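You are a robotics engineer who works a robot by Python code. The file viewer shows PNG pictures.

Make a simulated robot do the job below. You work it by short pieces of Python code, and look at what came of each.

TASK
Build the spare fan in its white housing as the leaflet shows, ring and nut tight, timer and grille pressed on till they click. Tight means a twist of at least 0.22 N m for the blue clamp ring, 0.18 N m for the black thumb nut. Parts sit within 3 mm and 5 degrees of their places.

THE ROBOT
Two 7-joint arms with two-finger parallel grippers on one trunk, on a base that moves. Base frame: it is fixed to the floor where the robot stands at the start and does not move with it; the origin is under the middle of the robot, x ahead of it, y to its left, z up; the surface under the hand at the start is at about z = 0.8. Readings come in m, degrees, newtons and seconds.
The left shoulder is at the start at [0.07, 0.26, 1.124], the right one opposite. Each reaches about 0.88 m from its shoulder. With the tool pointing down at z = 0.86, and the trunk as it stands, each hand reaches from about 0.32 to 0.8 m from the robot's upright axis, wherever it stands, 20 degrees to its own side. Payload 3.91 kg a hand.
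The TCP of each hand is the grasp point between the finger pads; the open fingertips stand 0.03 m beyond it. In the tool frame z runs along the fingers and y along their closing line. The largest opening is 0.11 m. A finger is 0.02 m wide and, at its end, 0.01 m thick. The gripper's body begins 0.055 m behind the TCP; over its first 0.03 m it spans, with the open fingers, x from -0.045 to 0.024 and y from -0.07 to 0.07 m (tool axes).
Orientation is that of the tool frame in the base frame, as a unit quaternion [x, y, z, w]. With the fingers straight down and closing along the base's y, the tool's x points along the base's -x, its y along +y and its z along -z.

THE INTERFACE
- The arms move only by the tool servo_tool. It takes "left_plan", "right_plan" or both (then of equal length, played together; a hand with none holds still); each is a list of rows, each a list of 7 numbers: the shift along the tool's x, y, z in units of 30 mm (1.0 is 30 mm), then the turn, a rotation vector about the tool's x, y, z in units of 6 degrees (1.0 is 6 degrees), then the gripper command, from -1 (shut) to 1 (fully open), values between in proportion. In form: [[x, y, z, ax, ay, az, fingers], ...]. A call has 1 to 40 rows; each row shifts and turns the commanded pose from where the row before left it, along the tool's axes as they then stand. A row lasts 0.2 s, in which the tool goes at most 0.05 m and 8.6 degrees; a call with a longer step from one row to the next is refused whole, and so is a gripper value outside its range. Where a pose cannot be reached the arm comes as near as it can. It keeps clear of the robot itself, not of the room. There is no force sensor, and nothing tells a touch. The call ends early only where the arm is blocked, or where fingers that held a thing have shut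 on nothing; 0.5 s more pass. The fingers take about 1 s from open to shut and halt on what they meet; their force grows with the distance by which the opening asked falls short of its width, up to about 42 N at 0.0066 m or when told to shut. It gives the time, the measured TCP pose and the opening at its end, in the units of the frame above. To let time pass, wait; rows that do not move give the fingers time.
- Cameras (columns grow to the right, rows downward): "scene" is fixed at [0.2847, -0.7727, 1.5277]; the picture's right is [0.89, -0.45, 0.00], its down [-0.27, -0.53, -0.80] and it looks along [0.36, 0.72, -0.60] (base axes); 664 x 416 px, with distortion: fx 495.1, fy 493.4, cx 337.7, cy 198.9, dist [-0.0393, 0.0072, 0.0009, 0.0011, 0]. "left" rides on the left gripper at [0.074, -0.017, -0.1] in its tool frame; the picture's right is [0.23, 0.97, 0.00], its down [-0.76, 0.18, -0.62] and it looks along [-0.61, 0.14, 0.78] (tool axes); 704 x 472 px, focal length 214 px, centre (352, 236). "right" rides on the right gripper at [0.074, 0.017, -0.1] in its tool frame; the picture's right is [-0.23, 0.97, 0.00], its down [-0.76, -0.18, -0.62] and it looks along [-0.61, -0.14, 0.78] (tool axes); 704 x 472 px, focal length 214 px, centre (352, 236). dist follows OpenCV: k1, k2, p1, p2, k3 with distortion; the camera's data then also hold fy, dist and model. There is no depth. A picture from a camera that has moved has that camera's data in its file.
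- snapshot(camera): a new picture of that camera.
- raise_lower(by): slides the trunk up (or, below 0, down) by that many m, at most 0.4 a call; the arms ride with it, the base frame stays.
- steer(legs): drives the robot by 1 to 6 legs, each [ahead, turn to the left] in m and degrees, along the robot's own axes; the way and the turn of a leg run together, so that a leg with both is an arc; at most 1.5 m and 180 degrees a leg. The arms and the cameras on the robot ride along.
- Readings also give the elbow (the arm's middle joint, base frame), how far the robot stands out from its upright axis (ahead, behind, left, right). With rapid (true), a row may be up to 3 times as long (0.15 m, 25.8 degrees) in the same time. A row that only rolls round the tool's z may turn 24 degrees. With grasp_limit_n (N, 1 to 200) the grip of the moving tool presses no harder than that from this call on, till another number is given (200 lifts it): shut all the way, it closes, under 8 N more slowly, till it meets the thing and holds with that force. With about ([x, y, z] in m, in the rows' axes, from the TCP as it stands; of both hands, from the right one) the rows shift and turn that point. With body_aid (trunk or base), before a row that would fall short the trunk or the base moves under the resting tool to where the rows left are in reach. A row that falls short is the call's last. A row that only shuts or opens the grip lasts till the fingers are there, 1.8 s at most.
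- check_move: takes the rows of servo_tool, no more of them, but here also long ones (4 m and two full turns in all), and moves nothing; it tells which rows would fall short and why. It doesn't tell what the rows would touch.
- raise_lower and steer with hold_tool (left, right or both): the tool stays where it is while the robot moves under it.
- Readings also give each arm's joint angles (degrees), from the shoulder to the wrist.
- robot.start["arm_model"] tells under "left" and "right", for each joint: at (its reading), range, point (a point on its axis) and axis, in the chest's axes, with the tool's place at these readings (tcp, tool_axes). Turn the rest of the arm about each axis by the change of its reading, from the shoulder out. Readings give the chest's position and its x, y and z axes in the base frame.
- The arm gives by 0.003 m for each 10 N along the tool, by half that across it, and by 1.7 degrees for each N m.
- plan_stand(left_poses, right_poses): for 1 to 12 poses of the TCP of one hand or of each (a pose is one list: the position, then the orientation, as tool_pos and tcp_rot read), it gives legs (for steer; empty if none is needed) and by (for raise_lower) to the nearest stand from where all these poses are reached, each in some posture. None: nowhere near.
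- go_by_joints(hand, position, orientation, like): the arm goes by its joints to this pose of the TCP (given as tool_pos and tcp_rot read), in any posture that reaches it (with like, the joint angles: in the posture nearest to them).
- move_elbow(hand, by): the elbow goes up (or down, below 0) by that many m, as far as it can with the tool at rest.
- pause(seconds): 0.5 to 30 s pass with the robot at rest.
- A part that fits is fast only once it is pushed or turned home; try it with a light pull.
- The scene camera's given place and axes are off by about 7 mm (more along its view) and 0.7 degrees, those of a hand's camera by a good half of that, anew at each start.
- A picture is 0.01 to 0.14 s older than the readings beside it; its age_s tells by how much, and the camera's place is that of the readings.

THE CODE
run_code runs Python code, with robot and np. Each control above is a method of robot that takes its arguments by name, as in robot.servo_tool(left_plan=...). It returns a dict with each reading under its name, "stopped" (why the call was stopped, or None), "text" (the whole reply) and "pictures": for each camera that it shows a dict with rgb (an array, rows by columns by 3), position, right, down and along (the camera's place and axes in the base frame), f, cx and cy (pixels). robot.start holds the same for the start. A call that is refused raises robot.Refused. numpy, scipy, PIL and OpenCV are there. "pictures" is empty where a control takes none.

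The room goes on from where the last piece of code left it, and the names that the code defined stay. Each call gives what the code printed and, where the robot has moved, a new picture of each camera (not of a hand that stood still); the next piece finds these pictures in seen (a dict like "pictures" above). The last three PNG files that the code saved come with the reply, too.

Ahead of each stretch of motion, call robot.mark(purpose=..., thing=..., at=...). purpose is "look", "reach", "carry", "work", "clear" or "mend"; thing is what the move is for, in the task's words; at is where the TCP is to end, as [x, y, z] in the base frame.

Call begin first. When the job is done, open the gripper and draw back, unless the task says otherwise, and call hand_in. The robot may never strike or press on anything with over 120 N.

Request:
begin()

```text
The code runs in /workdir/runs/start0.
time: 0.0
left_tool_pos: [0.5478, 0.3182, 1.1683]
left_tcp_rot: [0.0, 1.0, 0.0, -0.001]
left_gripper_width: 0.11
left_joint angles: [143.4, 21.4, -137.4, 77.2, -83.6, 51.5, 127.3]
left_elbow: [0.305, 0.3779, 1.3981]
right_tool_pos: [0.5558, -0.1326, 1.1659]
right_tcp_rot: [0.0, 1.0, 0.0, 0.0]
right_gripper_width: 0.1101
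right_joint angles: [137.6, 3.9, -124.2, 70.1, -83.6, 53.9, 144.1]
right_elbow: [0.3365, -0.2589, 1.3935]
trunk travel left (down, up): [-0.634, 0.306]
robot x, y, heading: [0.0004, 0.0005, 0.0]
stands out: [0.61, 0.284, 0.462, 0.341]
chest position: [0.0005, -0.0006, 1.1228]
chest axes: [[1.0, 0.0, -0.0002], [0.0, 1.0, -0.0001], [0.0002, 0.0001, 1.0]]
at 0 s; pictures: scene, right, left
```

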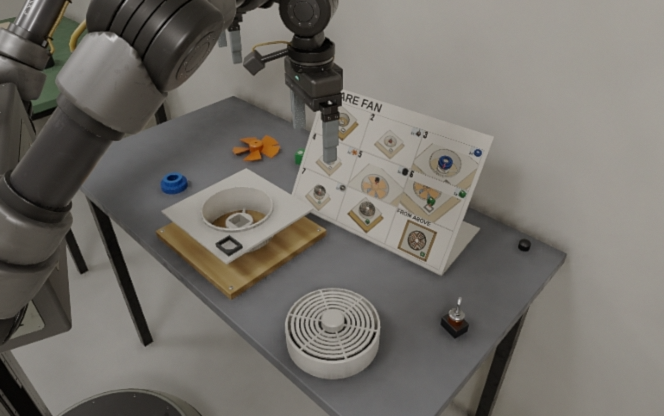

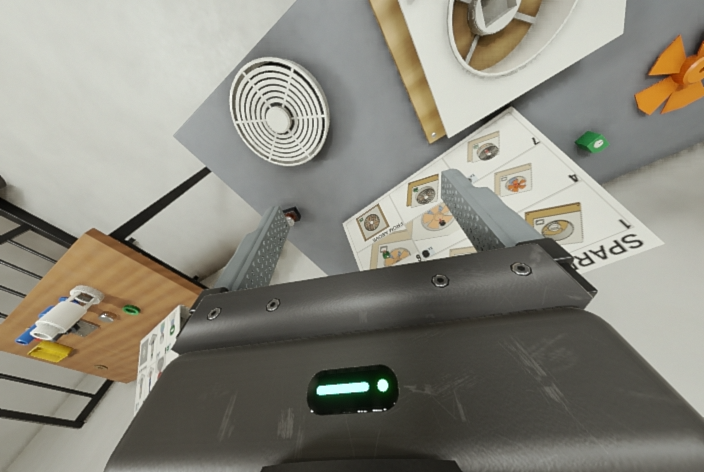

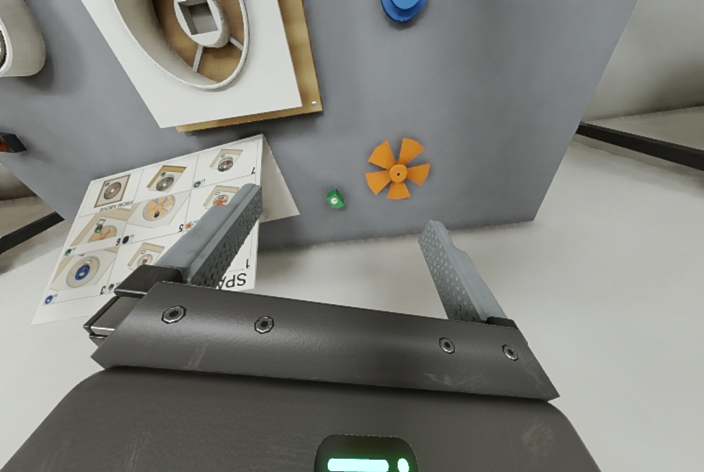

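```python
from PIL import Image
import cv2, os
print(robot.start.keys())
P=robot.start['pictures']
for k,v in P.items():
    print(k,{a:b for a,b in v.items() if a!='rgb'})
def crop(img,x0,y0,x1,y1,s,name,rot=0):
    im=Image.fromarray(img[y0:y1,x0:x1]).resize((int((x1-x0)*s),int((y1-y0)*s)),Image.LANCZOS)
    if rot: im=im.rotate(rot,expand=True)
    im.save(name)
crop(P['scene']['rgb'],280,80,510,290,5,'a.png')
crop(P['scene']['rgb'],140,120,340,310,5,'b.png')
crop(P['scene']['rgb'],270,220,570,400,4,'c.png')
print(robot.start['arm_model'])
print(robot.start['text'])
```

```text
dict_keys(['stopped', 'text', 'time', 'left_tool_pos', 'left_tcp_rot', 'left_gripper_width', 'left_joint angles', 'left_elbow', 'right_tool_pos', 'right_tcp_rot', 'right_gripper_width', 'right_joint angles', 'right_elbow', 'trunk travel left (down, up)', 'robot x, y, heading', 'stands out', 'chest position', 'chest axes', 'pictures', 'arm_model'])
scene {'position': array([ 0.2847, -0.7727,  1.5277]), 'right': array([ 0.8938, -0.4484,  0.    ]), 'down': array([-0.2671, -0.5325, -0.8032]), 'along': array([ 0.3602,  0.7179, -0.5957]), 'f': 495.1, 'cx': 337.7, 'cy': 198.9, 'fy': 493.4, 'dist': array([-0.0393,  0.0072,  0.0009,  0.0011,  0.    ]), 'model': 'radial', 'age_s': 0.072}
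right {'position': array([ 0.4825, -0.1156,  1.2668]), 'right': array([0.2263, 0.974 , 0.0011]), 'down': array([ 0.7615, -0.1777,  0.6234]), 'along': array([ 0.6073, -0.1403, -0.782 ]), 'f': 214.5, 'cx': 352.0, 'cy': 236.0, 'age_s': 0.032}
left {'position': array([0.474 , 0.3011, 1.266 ]), 'right': array([-0.2274,  0.9738, -0.0013]), 'down': array([0.7608, 0.1785, 0.624 ]), 'along': array([ 0.6079,  0.1409, -0.7815]), 'f': 214.5, 'cx': 352.0, 'cy': 236.0, 'age_s': 0.042}
{'left': {'at': [143.37, 21.45, -137.42, 77.19, -83.65, 51.48, 127.28], 'range': [[-66.0, 170.0], [-23.0, 147.0], [-147.0, 147.0], [2.0, 144.0], [-84.0, 84.0], [-115.0, 115.0], [-172.0, 172.0]], 'point': [[0.0698, 0.1877, 0.0001], [0.0698, 0.2601, 0.0001], [0.1328, 0.3016, 0.0849], [0.3028, 0.3789, 0.2753], [0.5102, 0.2706, 0.2835], [0.5469, 0.3188, 0.2352], [0.5469, 0.3188, 0.1802]], 'axis': [[0.0, -1.0, -0.0001], [-0.8026, -0.0001, 0.5965], [-0.5552, -0.3656, -0.747], [0.3824, 0.6855, -0.6196], [-0.3777, -0.4961, -0.7818], [-0.7958, 0.6055, 0.0002], [0.0008, 0.0006, 1.0]], 'slides': [False, False, False, False, False, False, False], 'tcp': [0.5468, 0.3187, 0.0452], 'tool_axes': [[-1.0, -0.0002, 0.0008], [-0.0002, 1.0, -0.0006], [-0.0008, -0.0006, -1.0]]}, 'right': {'at': [137.65, 3.92, -124.16, 70.08, -83.65, 53.89, 144.12], 'range': [[-66.0, 170.0], [-23.0, 147.0], [-147.0, 147.0], [2.0, 144.0], [-84.0, 84.0], [-115.0, 115.0], [-172.0, 172.0]], 'point': [[0.0698, -0.1879, 0.0001], [0.0698, -0.2602, 0.0001], [0.1461, -0.268, 0.0838], [0.3381, -0.2605, 0.2687], [0.5049, -0.0965, 0.2786], [0.5557, -0.1332, 0.233], [0.5557, -0.1332, 0.178]], 'axis': [[0.0, -1.0, -0.0001], [0.7392, 0.0001, -0.6735], [0.6719, -0.0684, 0.7374], [-0.5858, 0.5601, 0.5857], [0.4774, -0.3455, 0.8079], [0.5861, 0.8103, 0.0002], [0.0002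, 0.0001, -1.0]], 'slides': [False, False, False, False, False, False, False], 'tcp': [0.5557, -0.1332, 0.043], 'tool_axes': [[-1.0, 0.0, -0.0002], [0.0, 1.0, 0.0001], [0.0002, 0.0001, -1.0]]}}
time: 0.0
left_tool_pos: [0.5478, 0.3182, 1.1683]
left_tcp_rot: [0.0, 1.0, 0.0, -0.001]
left_gripper_width: 0.11
left_joint angles: [143.4, 21.4, -137.4, 77.2, -83.6, 51.5, 127.3]
left_elbow: [0.305, 0.3779, 1.3981]
right_tool_pos: [0.5558, -0.1326, 1.1659]
right_tcp_rot: [0.0, 1.0, 0.0, 0.0]
right_gripper_width: 0.1101
right_joint angles: [137.6, 3.9, -124.2, 70.1, -83.6, 53.9, 144.1]
right_elbow: [0.3365, -0.2589, 1.3935]
trunk travel left (down, up): [-0.634, 0.306]
robot x, y, heading: [0.0004, 0.0005, 0.0]
stands out: [0.61, 0.284, 0.462, 0.341]
chest position: [0.0005, -0.0006, 1.1228]
chest axes: [[1.0, 0.0, -0.0002], [0.0, 1.0, -0.0001], [0.0002, 0.0001, 1.0]]
at 0 s; pictures: a.png, b.png, c.png
```

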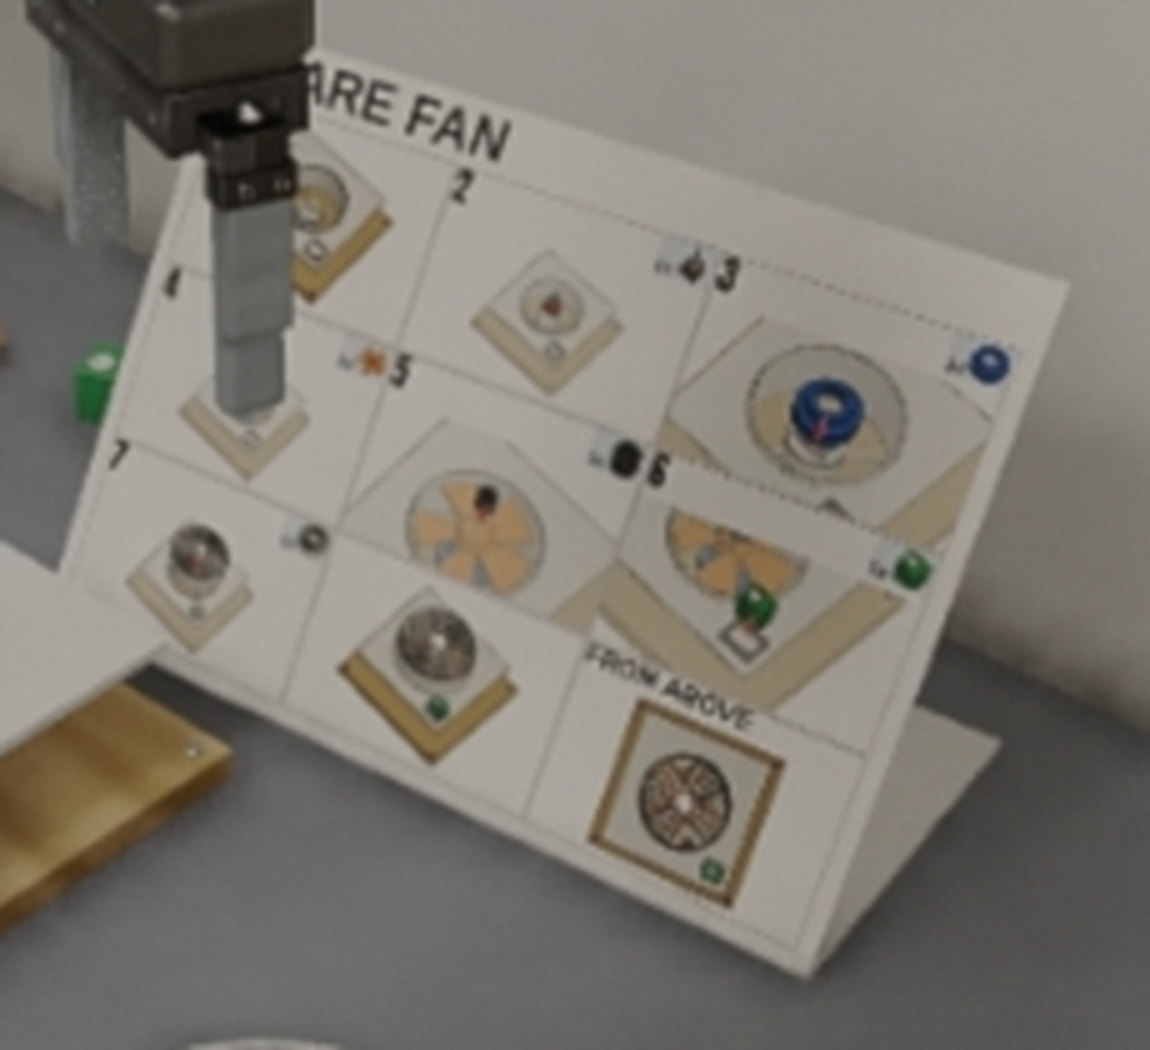

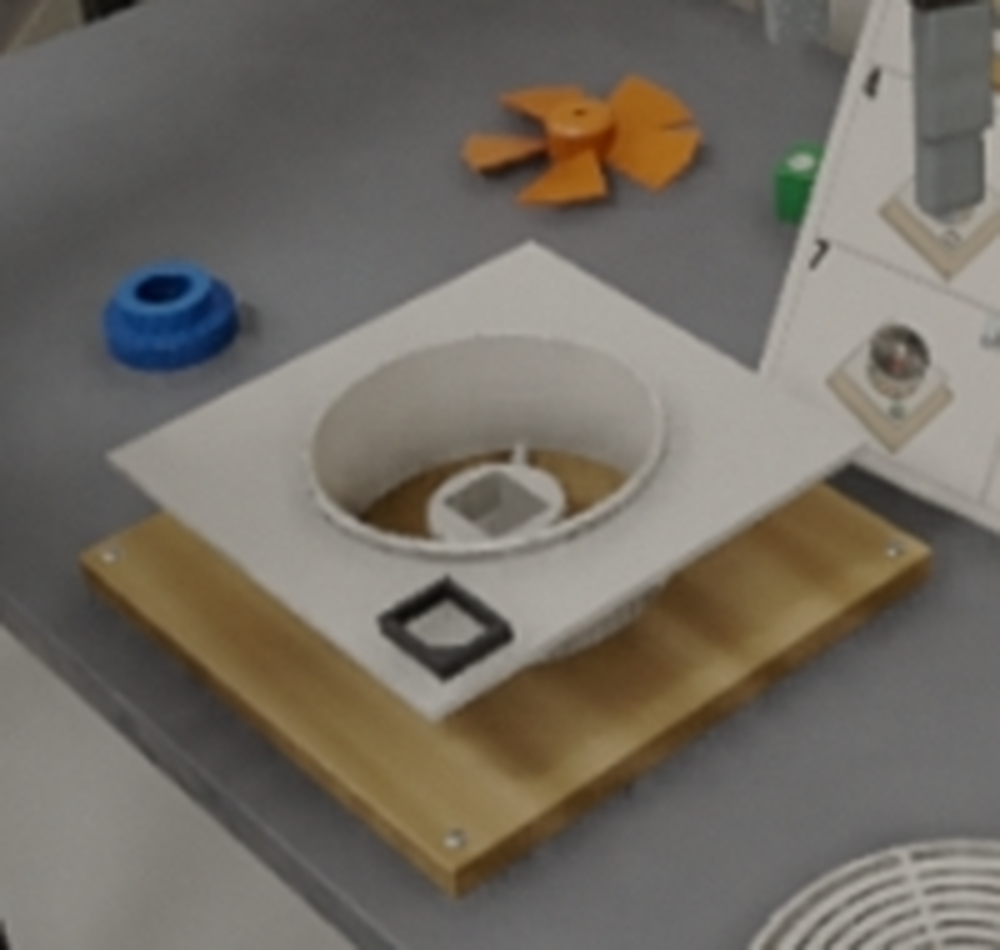

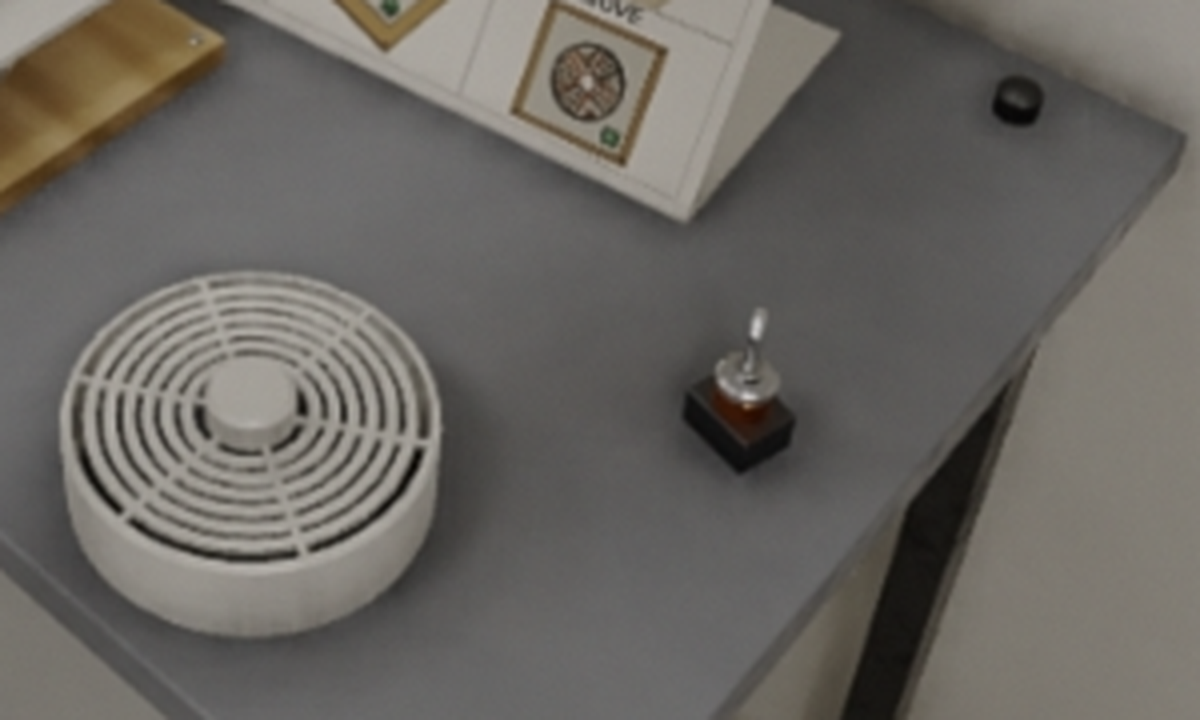

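```python
crop(P['left']['rgb'],20,120,310,335,4.5,'a.png',180)
crop(P['right']['rgb'],330,90,680,290,4,'b.png',180)
crop(P['left']['rgb'],100,0,460,220,3.5,'c.png',180)
```

```text
at 0 s; pictures: a.png, b.png, c.png
```

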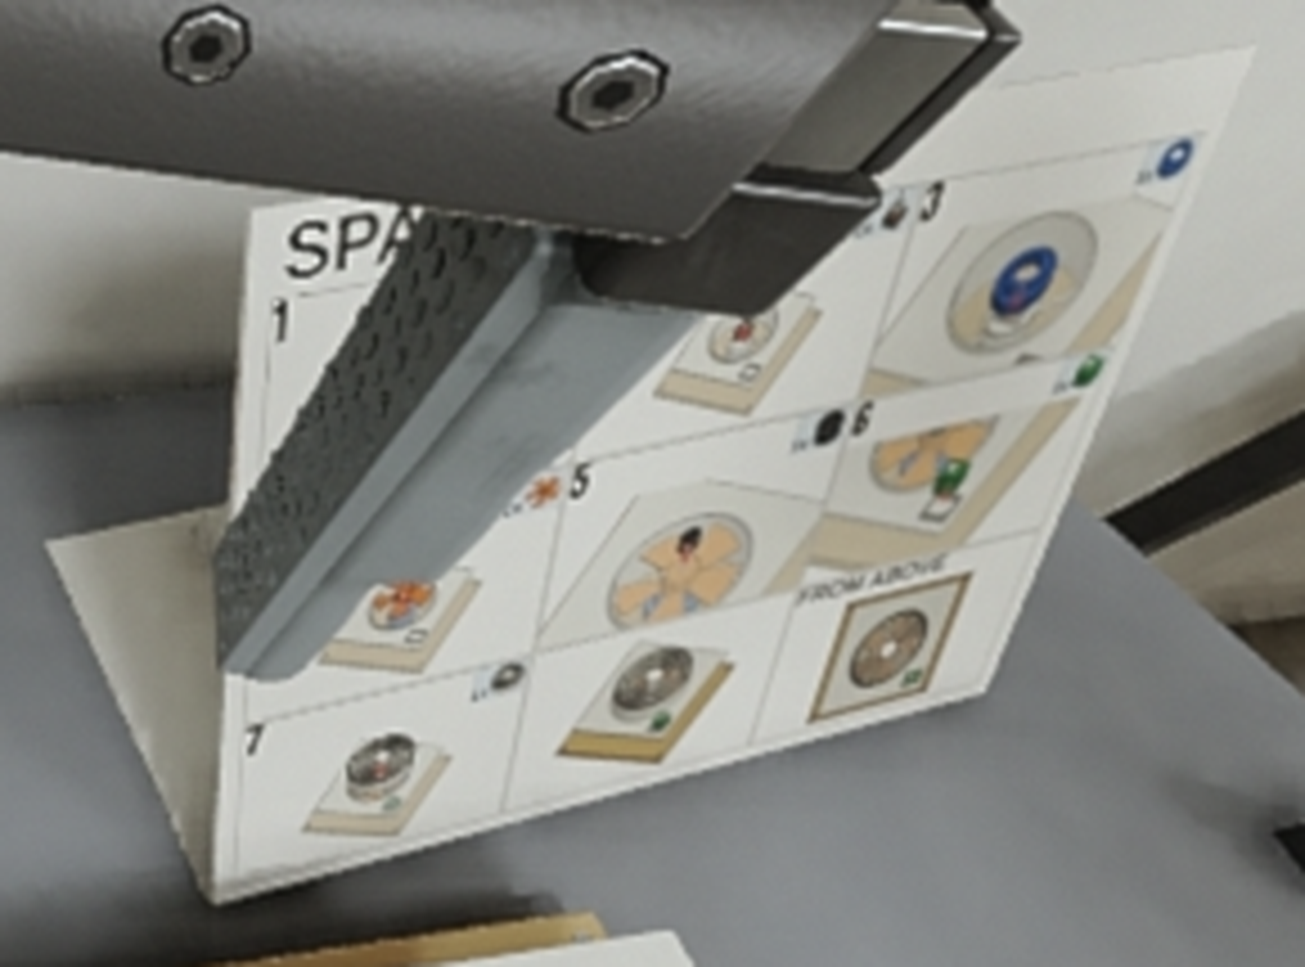

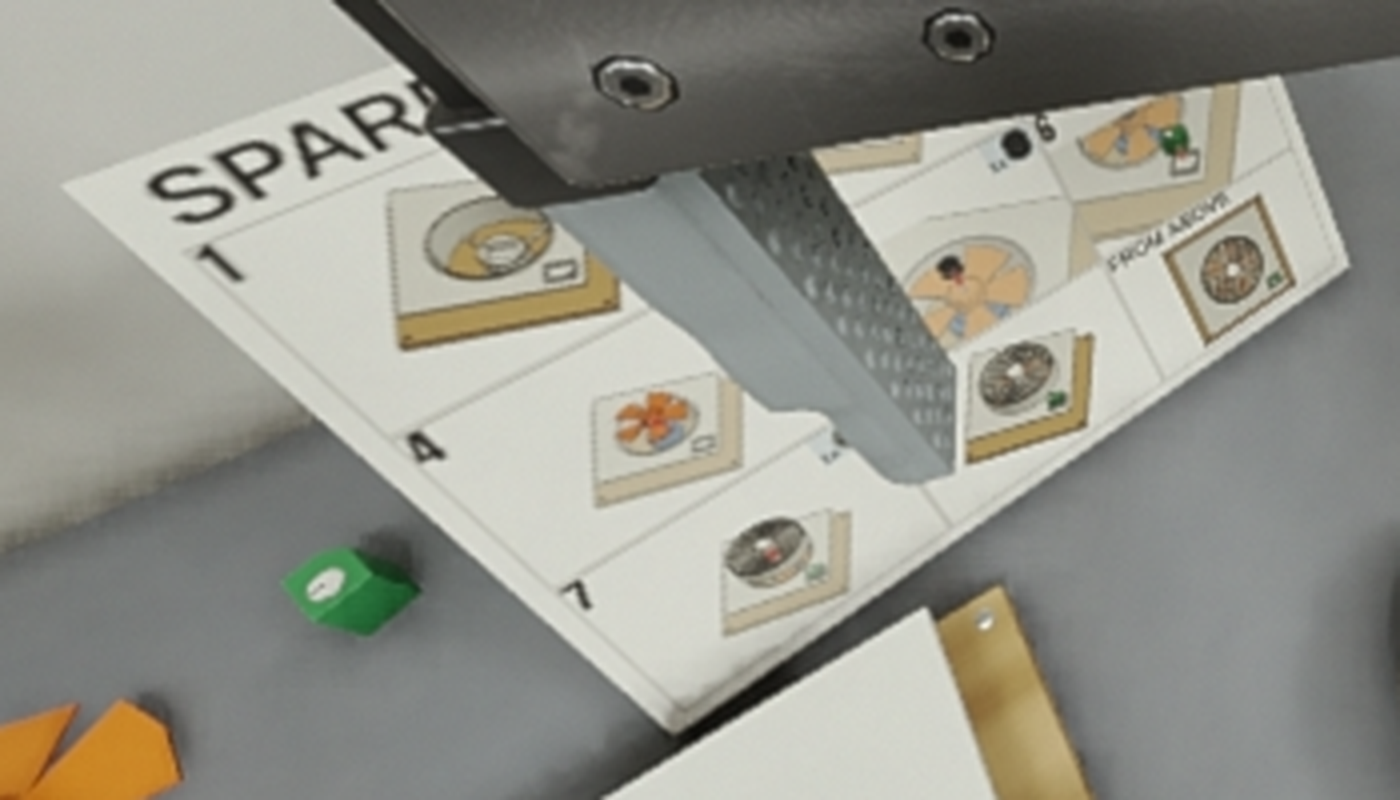

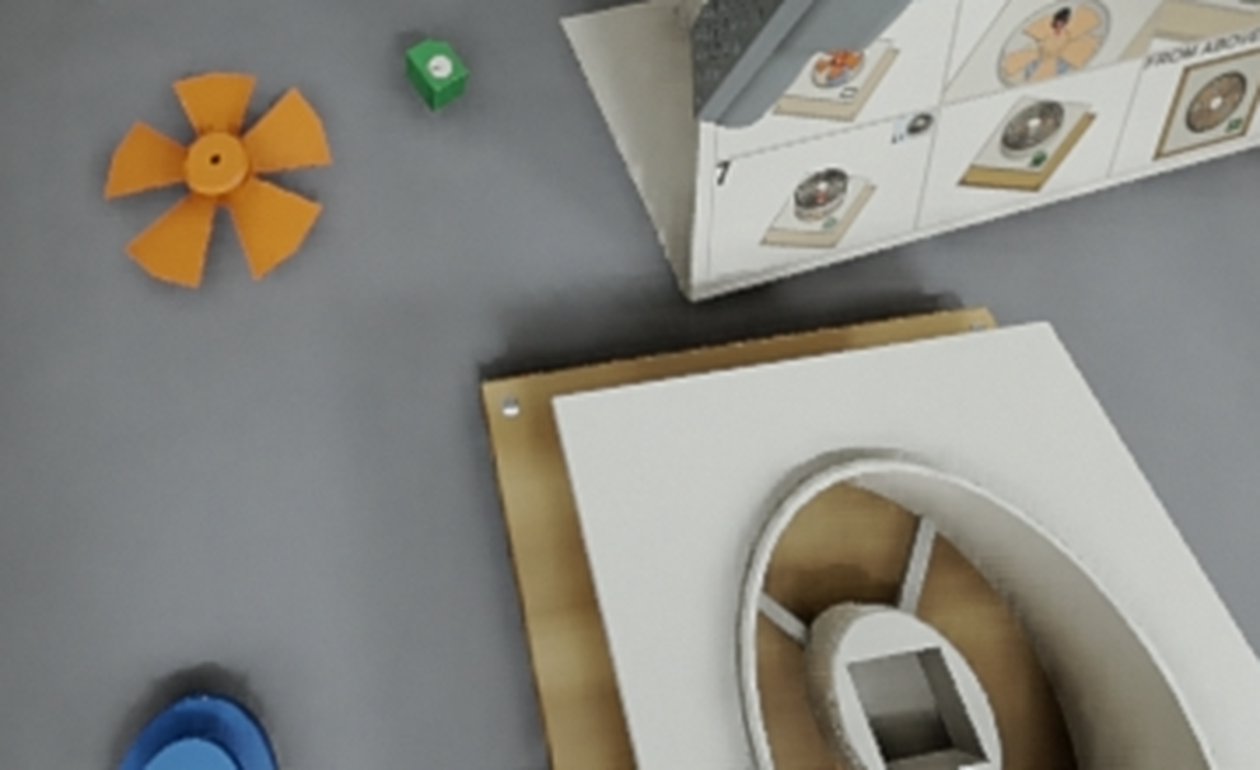

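```python
from scipy.spatial.transform import Rotation as Rot
from scipy.optimize import least_squares
from PIL import ImageDraw
np.set_printoptions(precision=4,suppress=True,linewidth=150)
def camR(c): 
    M=np.array([c['right'],c['down'],c['along']],float)
    U,S,Vt=np.linalg.svd(M); return U@Vt
def proj(c,X):
    X=np.asarray(X,float); p=(X-c['position'])@camR(c).T
    x=p[...,0]/p[...,2]; y=p[...,1]/p[...,2]
    if 'dist' in c:
        k1,k2,p1,p2,k3=c['dist']; r2=x*x+y*y; g=1+k1*r2+k2*r2*r2+k3*r2**3
        x,y=x*g+2*p1*x*y+p2*(r2+2*x*x), y*g+p1*(r2+2*y*y)+2*p2*x*y
    return np.stack([c['f']*x+c['cx'],c.get('fy',c['f'])*y+c['cy']],-1)
def ray(c,uv):
    x=(uv[0]-c['cx'])/c['f']; y=(uv[1]-c['cy'])/c.get('fy',c['f'])
    if 'dist' in c:
        k1,k2,p1,p2,k3=c['dist']; x0,y0=x,y
        for i in range(20):
            r2=x*x+y*y; g=1+k1*r2+k2*r2*r2+k3*r2**3
            x,y=(x0-(2*p1*x*y+p2*(r2+2*x*x)))/g,(y0-(p1*(r2+2*y*y)+2*p2*x*y))/g
    d=camR(c).T@np.array([x,y,1.]); return d/np.linalg.norm(d)
def onz(c,uv,z):
    d=ray(c,uv); return c['position']+d*(z-c['position'][2])/d[2]
def tri(obs):
    A=np.zeros((3,3)); b=np.zeros(3)
    for c,uv in obs:
        d=ray(c,uv); M=np.eye(3)-np.outer(d,d); A+=M; b+=M@c['position']
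    X=np.linalg.solve(A,b); return X,[np.round(proj(c,X)-uv,1) for c,uv in obs]
def ortho(c,z,xc,yc,half,name=None,n=900,step=0.02,ret=False):
    # picture: up=+x, left=+y
    t=(np.arange(n)+0.5)/n*2*half-half
    X=np.stack([np.repeat((xc-t)[:,None],n,1),np.repeat((yc-t)[None,:],n,0),np.full((n,n),z)],-1)
    uv=(proj(c,X)-0.5).astype(np.float32)
    im=cv2.remap(c['rgb'],uv[...,0],uv[...,1],cv2.INTER_CUBIC)
    if ret and name is None: return im
    im=Image.fromarray(im); d=ImageDraw.Draw(im)
    if step:
      for x in np.arange(np.ceil((xc-half)/step),np.floor((xc+half)/step)+1)*step:
        r=(xc-x+half)/(2*half)*n; d.text((2,r-10),'%.3f'%x,fill=(255,255,0))
        for y in np.arange(np.ceil((yc-half)/step),np.floor((yc+half)/step)+1)*step:
            q=(yc-y+half)/(2*half)*n; d.line([q-3,r,q+3,r],fill=(255,0,0)); d.line([q,r-3,q,r+3],fill=(255,0,0))
            d.text((q-14,2),'%.3f'%y,fill=(255,255,0))
    if name: im.save(name)
    return im
def zoom(c,x0,y0,x1,y1,s,name=None,pts=None,lines=None,step=10,gamma=1.0):
    a=c['rgb'][y0:y1,x0:x1]
    if gamma!=1: a=(255*(a/255.)**gamma).astype(np.uint8)
    im=Image.fromarray(a).resize((int((x1-x0)*s),int((y1-y0)*s)),Image.BICUBIC); d=ImageDraw.Draw(im)
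    for u in range(-(-x0//step)*step,x1,step):
        d.line([(u-x0)*s,0,(u-x0)*s,6],fill=(255,255,0)); d.text(((u-x0)*s+2,4),str(u),fill=(255,255,0))
    for v in range(-(-y0//step)*step,y1,step):
        d.line([0,(v-y0)*s,6,(v-y0)*s],fill=(255,255,0)); d.text((8,(v-y0)*s-4),str(v),fill=(255,255,0))
    if pts is not None:
        for p in proj(c,np.array(pts)).reshape(-1,2):
            q,r=(p[0]-x0)*s,(p[1]-y0)*s; d.ellipse([q-1,r-1,q+1,r+1],fill=(255,0,0))
    if lines is not None:
        for L in lines:
            p=proj(c,np.array(L)); d.line([((a-x0)*s,(b-y0)*s) for a,b in p],fill=(255,0,255))
    if name: im.save(name)
    return im
def tile(ims,name,cols=None):
    cols=cols or len(ims); w=max(i.width for i in ims); h=max(i.height for i in ims)
    T=Image.new('RGB',(w*cols,h*(-(-len(ims)//cols))))
    for k,i in enumerate(ims): T.paste(i,(k%cols*w,k//cols*h))
    T.save(name)
S0,R0,L0=P['scene'],P['right'],P['left']
ortho(S0,0.8,0.55,0.05,0.6,'a.png',1100,0.1)
ortho(R0,0.8,0.55,0.05,0.6,'b.png',1100,0.1)
ortho(L0,0.8,0.55,0.05,0.6,'c.png',1100,0.1)
```

```text
at 0 s; pictures: a.png, b.png, c.png
```

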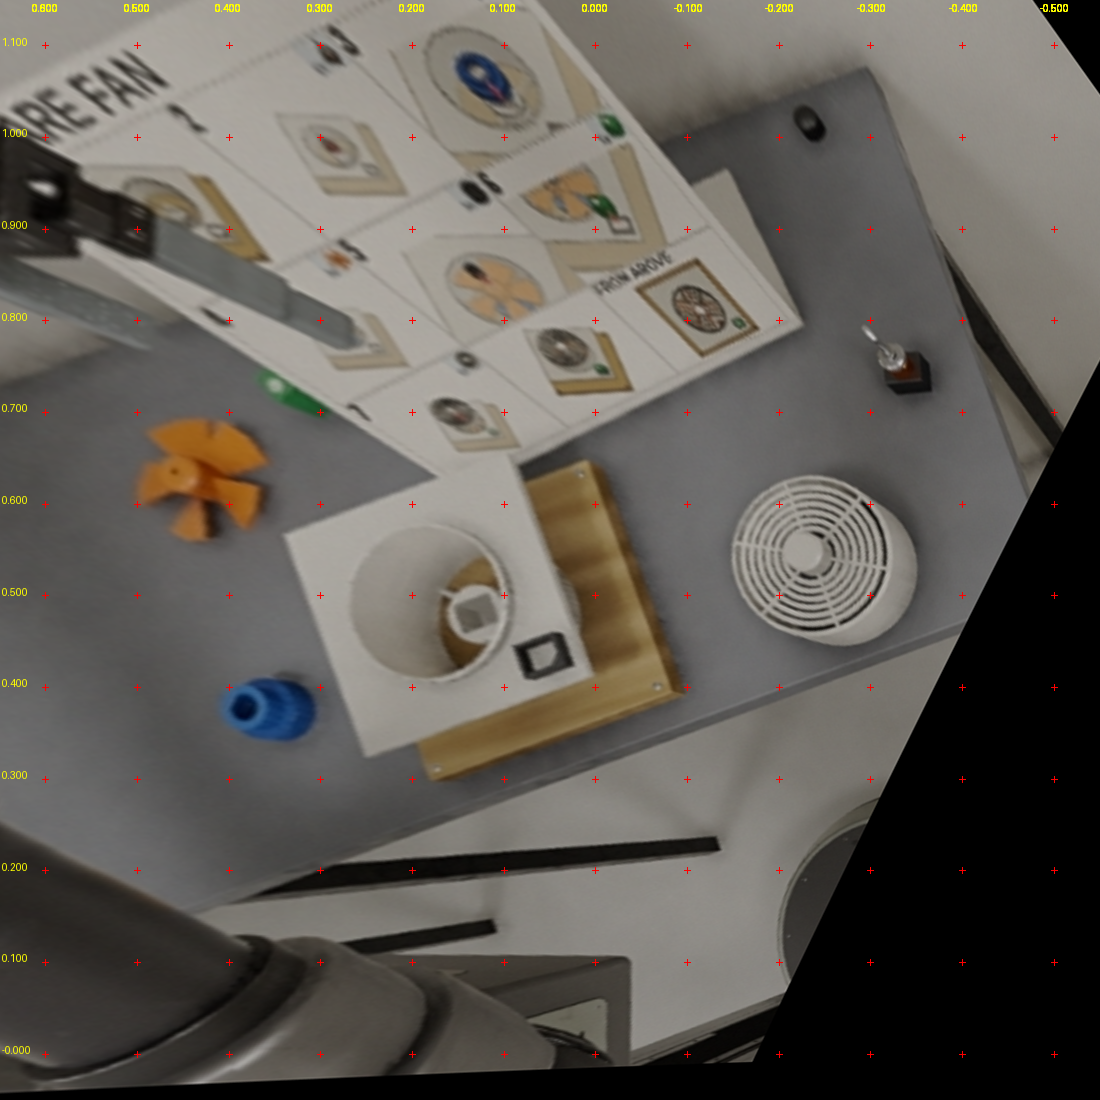

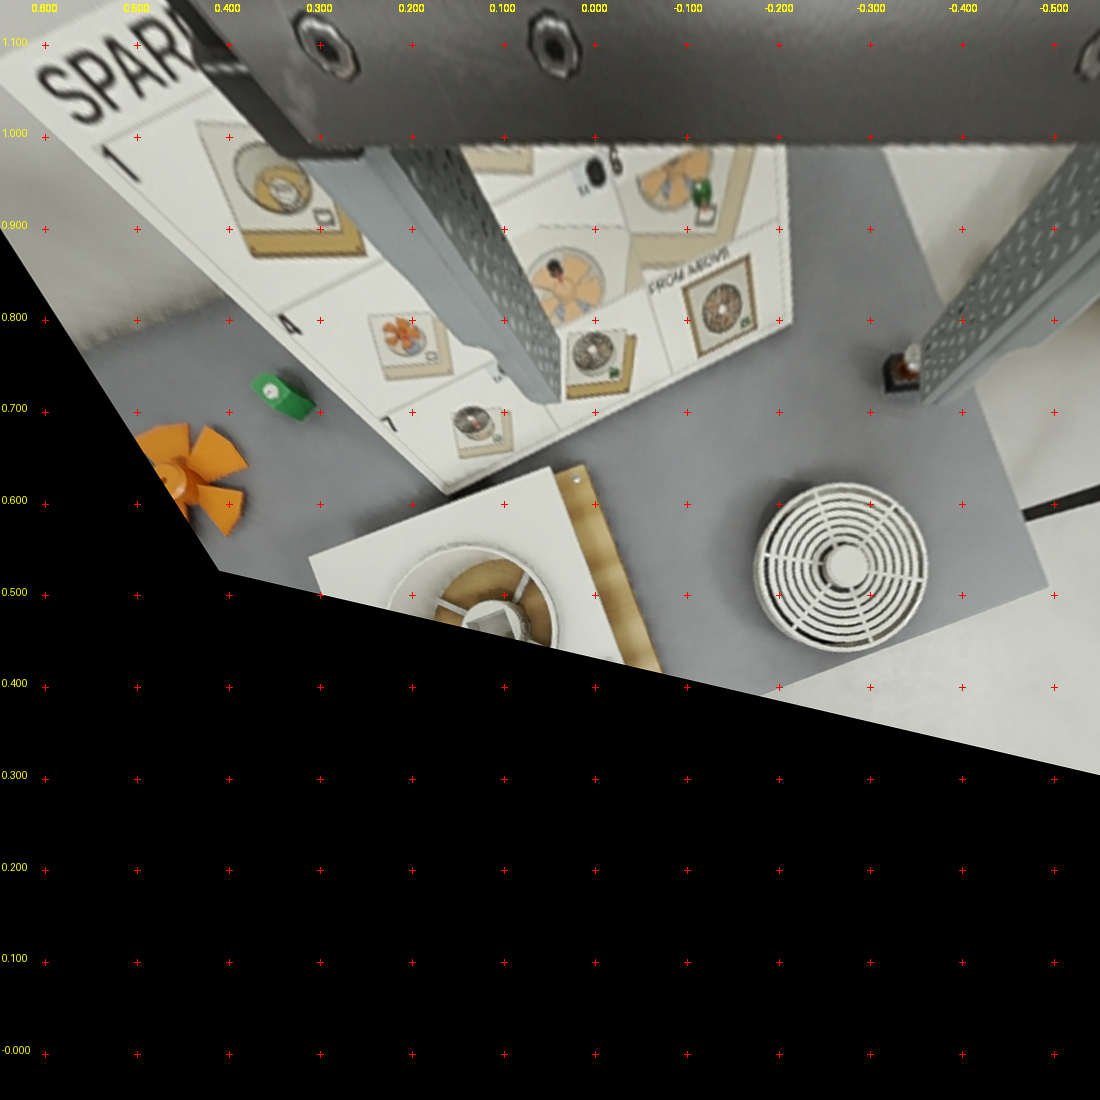

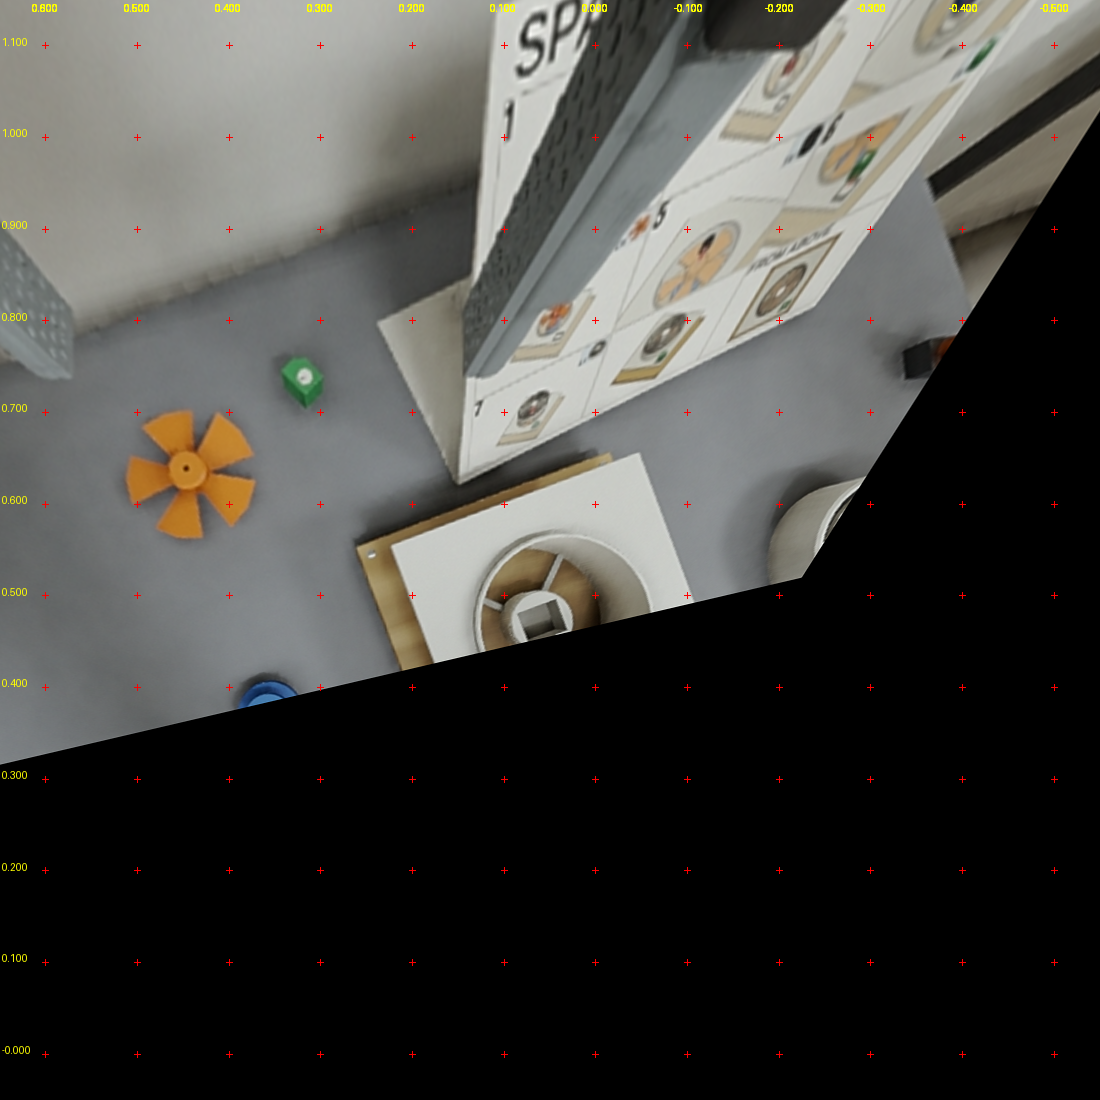

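```python
zoom(S0,150,130,340,305,6,'a.png')
zoom(R0,400,0,704,170,4.5,'b.png')
zoom(L0,130,0,440,220,4.5,'c.png')
```

```text
at 0 s; pictures: a.png, b.png, c.png
```

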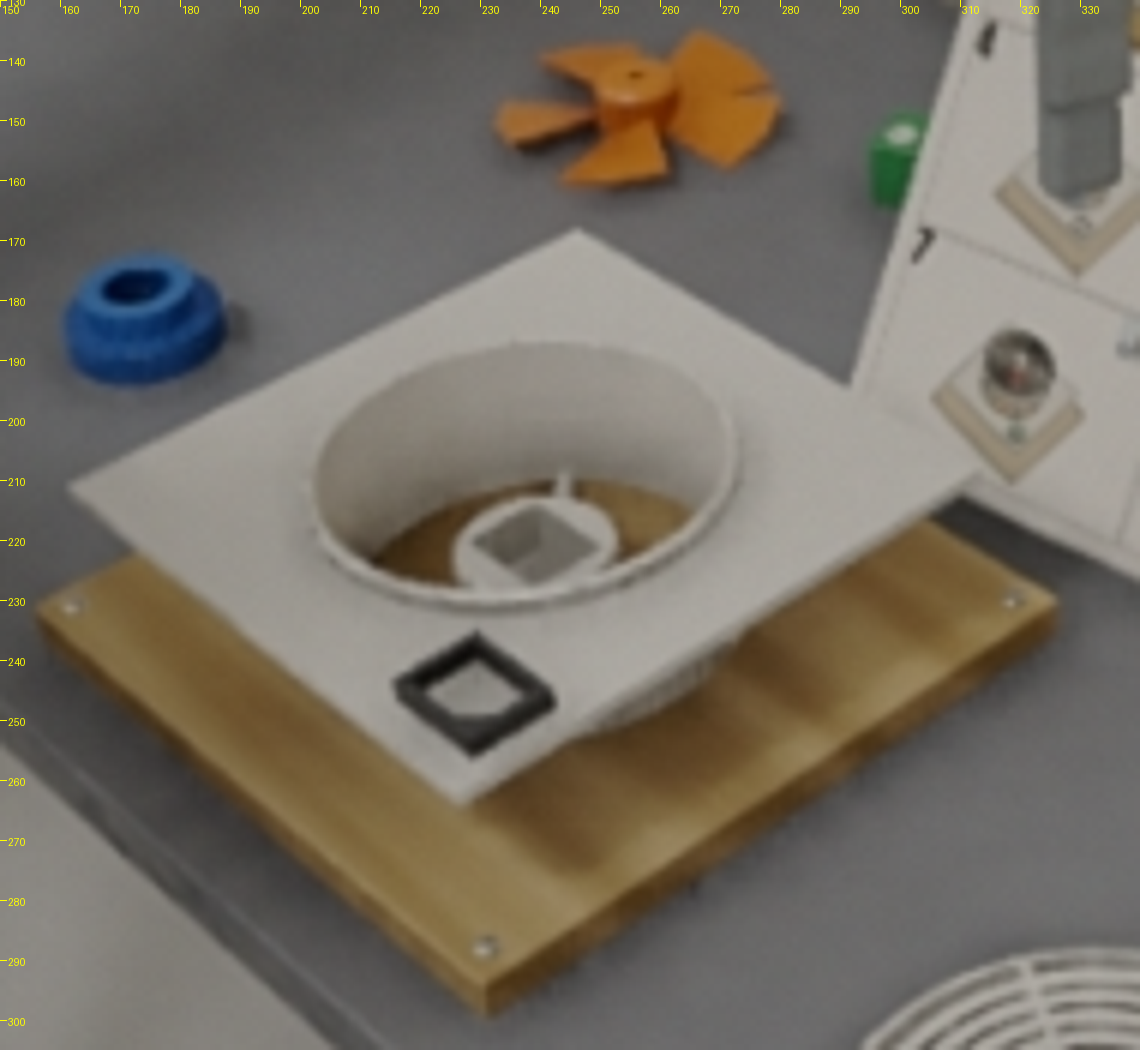

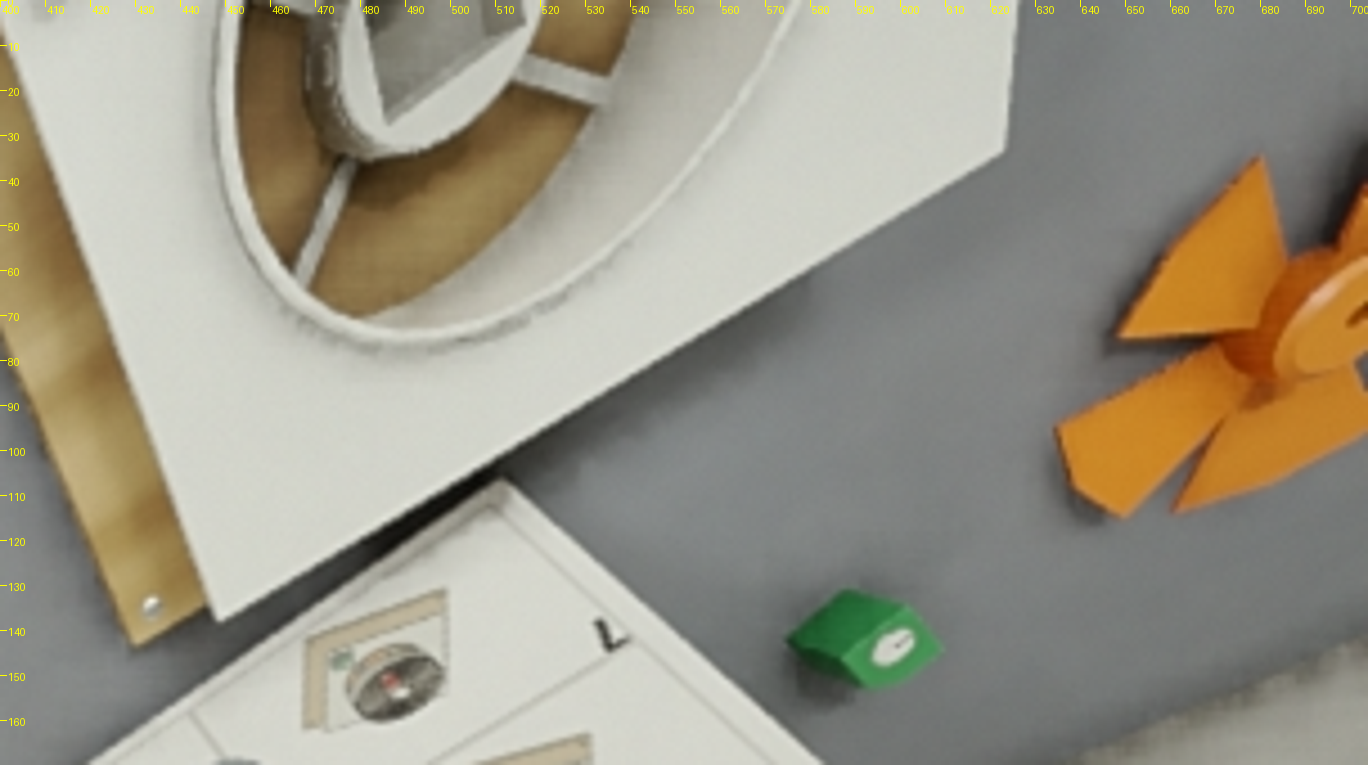

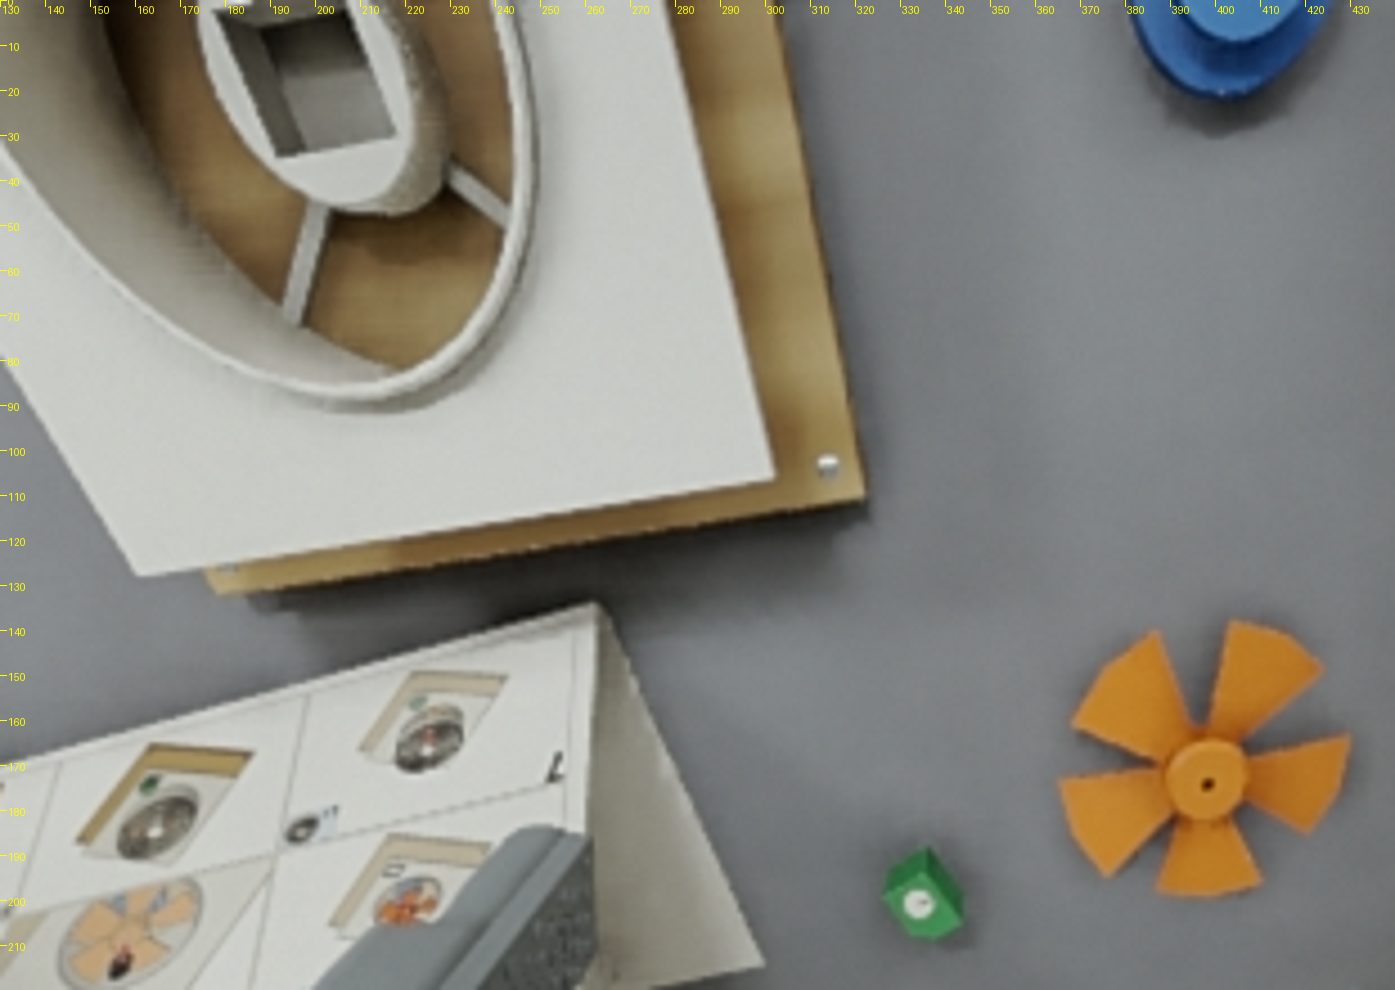

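```python
s_=lambda X,Y:(150+X/6,130+Y/6); r_=lambda X,Y:(400+X/4.5,Y/4.5); l_=lambda X,Y:(130+X/4.5,Y/4.5)
pts={'plateFL':[(S0,s_(578,228)),(R0,r_(1005,150)),(L0,l_(775,478))],
'plateFR':[(R0,r_(218,622)),(L0,l_(138,576)),(S0,s_(980,470))],
'boardFR':[(S0,s_(1059,599)),(R0,r_(133,647)),(L0,l_(217,595))],
'screwFR':[(S0,s_(1014,602)),(R0,r_(152,607)),(L0,l_(228,565))],
'dial':[(S0,s_(902,134)),(R0,r_(893,647)),(L0,l_(919,903))],
'fanhole':[(S0,s_(636,75)),(L0,l_(1208,784))],
'leafL':[(R0,r_(503,477)),(L0,l_(597,602))],
'pocketFL':[(S0,s_(538,503)),(R0,r_(527,28)),(L0,l_(396,137))],
'pocketFR':[(S0,s_(601,547)),(R0,r_(387,125)),(L0,l_(277,157))],
}
for k,o in pts.items(): print(k,*tri(o))
zoom(S0,275,225,575,390,4.5,'a.png')
zoom(R0,160,40,400,270,4.5,'b.png')
zoom(L0,0,100,150,335,4.5,'c.png')
```

```text
plateFL [0.5378 0.2373 0.8744] [array([-1.5, -2. ]), array([-9.1,  7.2]), array([ 1.1, -2.6])]
plateFR [0.6196 0.0159 0.876 ] [array([-4.6,  3.6]), array([ 2.8, -3.5]), array([-0.6, -3. ])]
boardFR [0.6433 0.0014 0.8157] [array([-0.7, -2.5]), array([-3.5,  3.5]), array([ 2.3, -3.2])]
screwFR [0.6287 0.009  0.815 ] [array([-0.5, -2.9]), array([-4. ,  3.9]), array([ 2.5, -3.8])]
dial [0.7143 0.3179 0.8286] [array([-1. , -2.2]), array([-5.7,  4.1]), array([ 1.3, -2.8])]
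fanhole [0.6329 0.4435 0.8101] [array([ 0.6, -0.3]), array([ 0.3, -0.9])]
leafL [0.6104 0.1553 0.8157] [array([0. , 3.2]), array([ 0.1, -3. ])]
pocketFL [0.4772 0.1089 0.8446] [array([-1.4, -2.6]), array([-7.6,  6.8]), array([ 1.9, -2.4])]
pocketFR [0.4901 0.0717 0.8451] [array([-1.2, -2.4]), array([-6.1,  6.1]), array([ 1.9, -2.9])]
at 0 s; pictures: a.png, b.png, c.png
```

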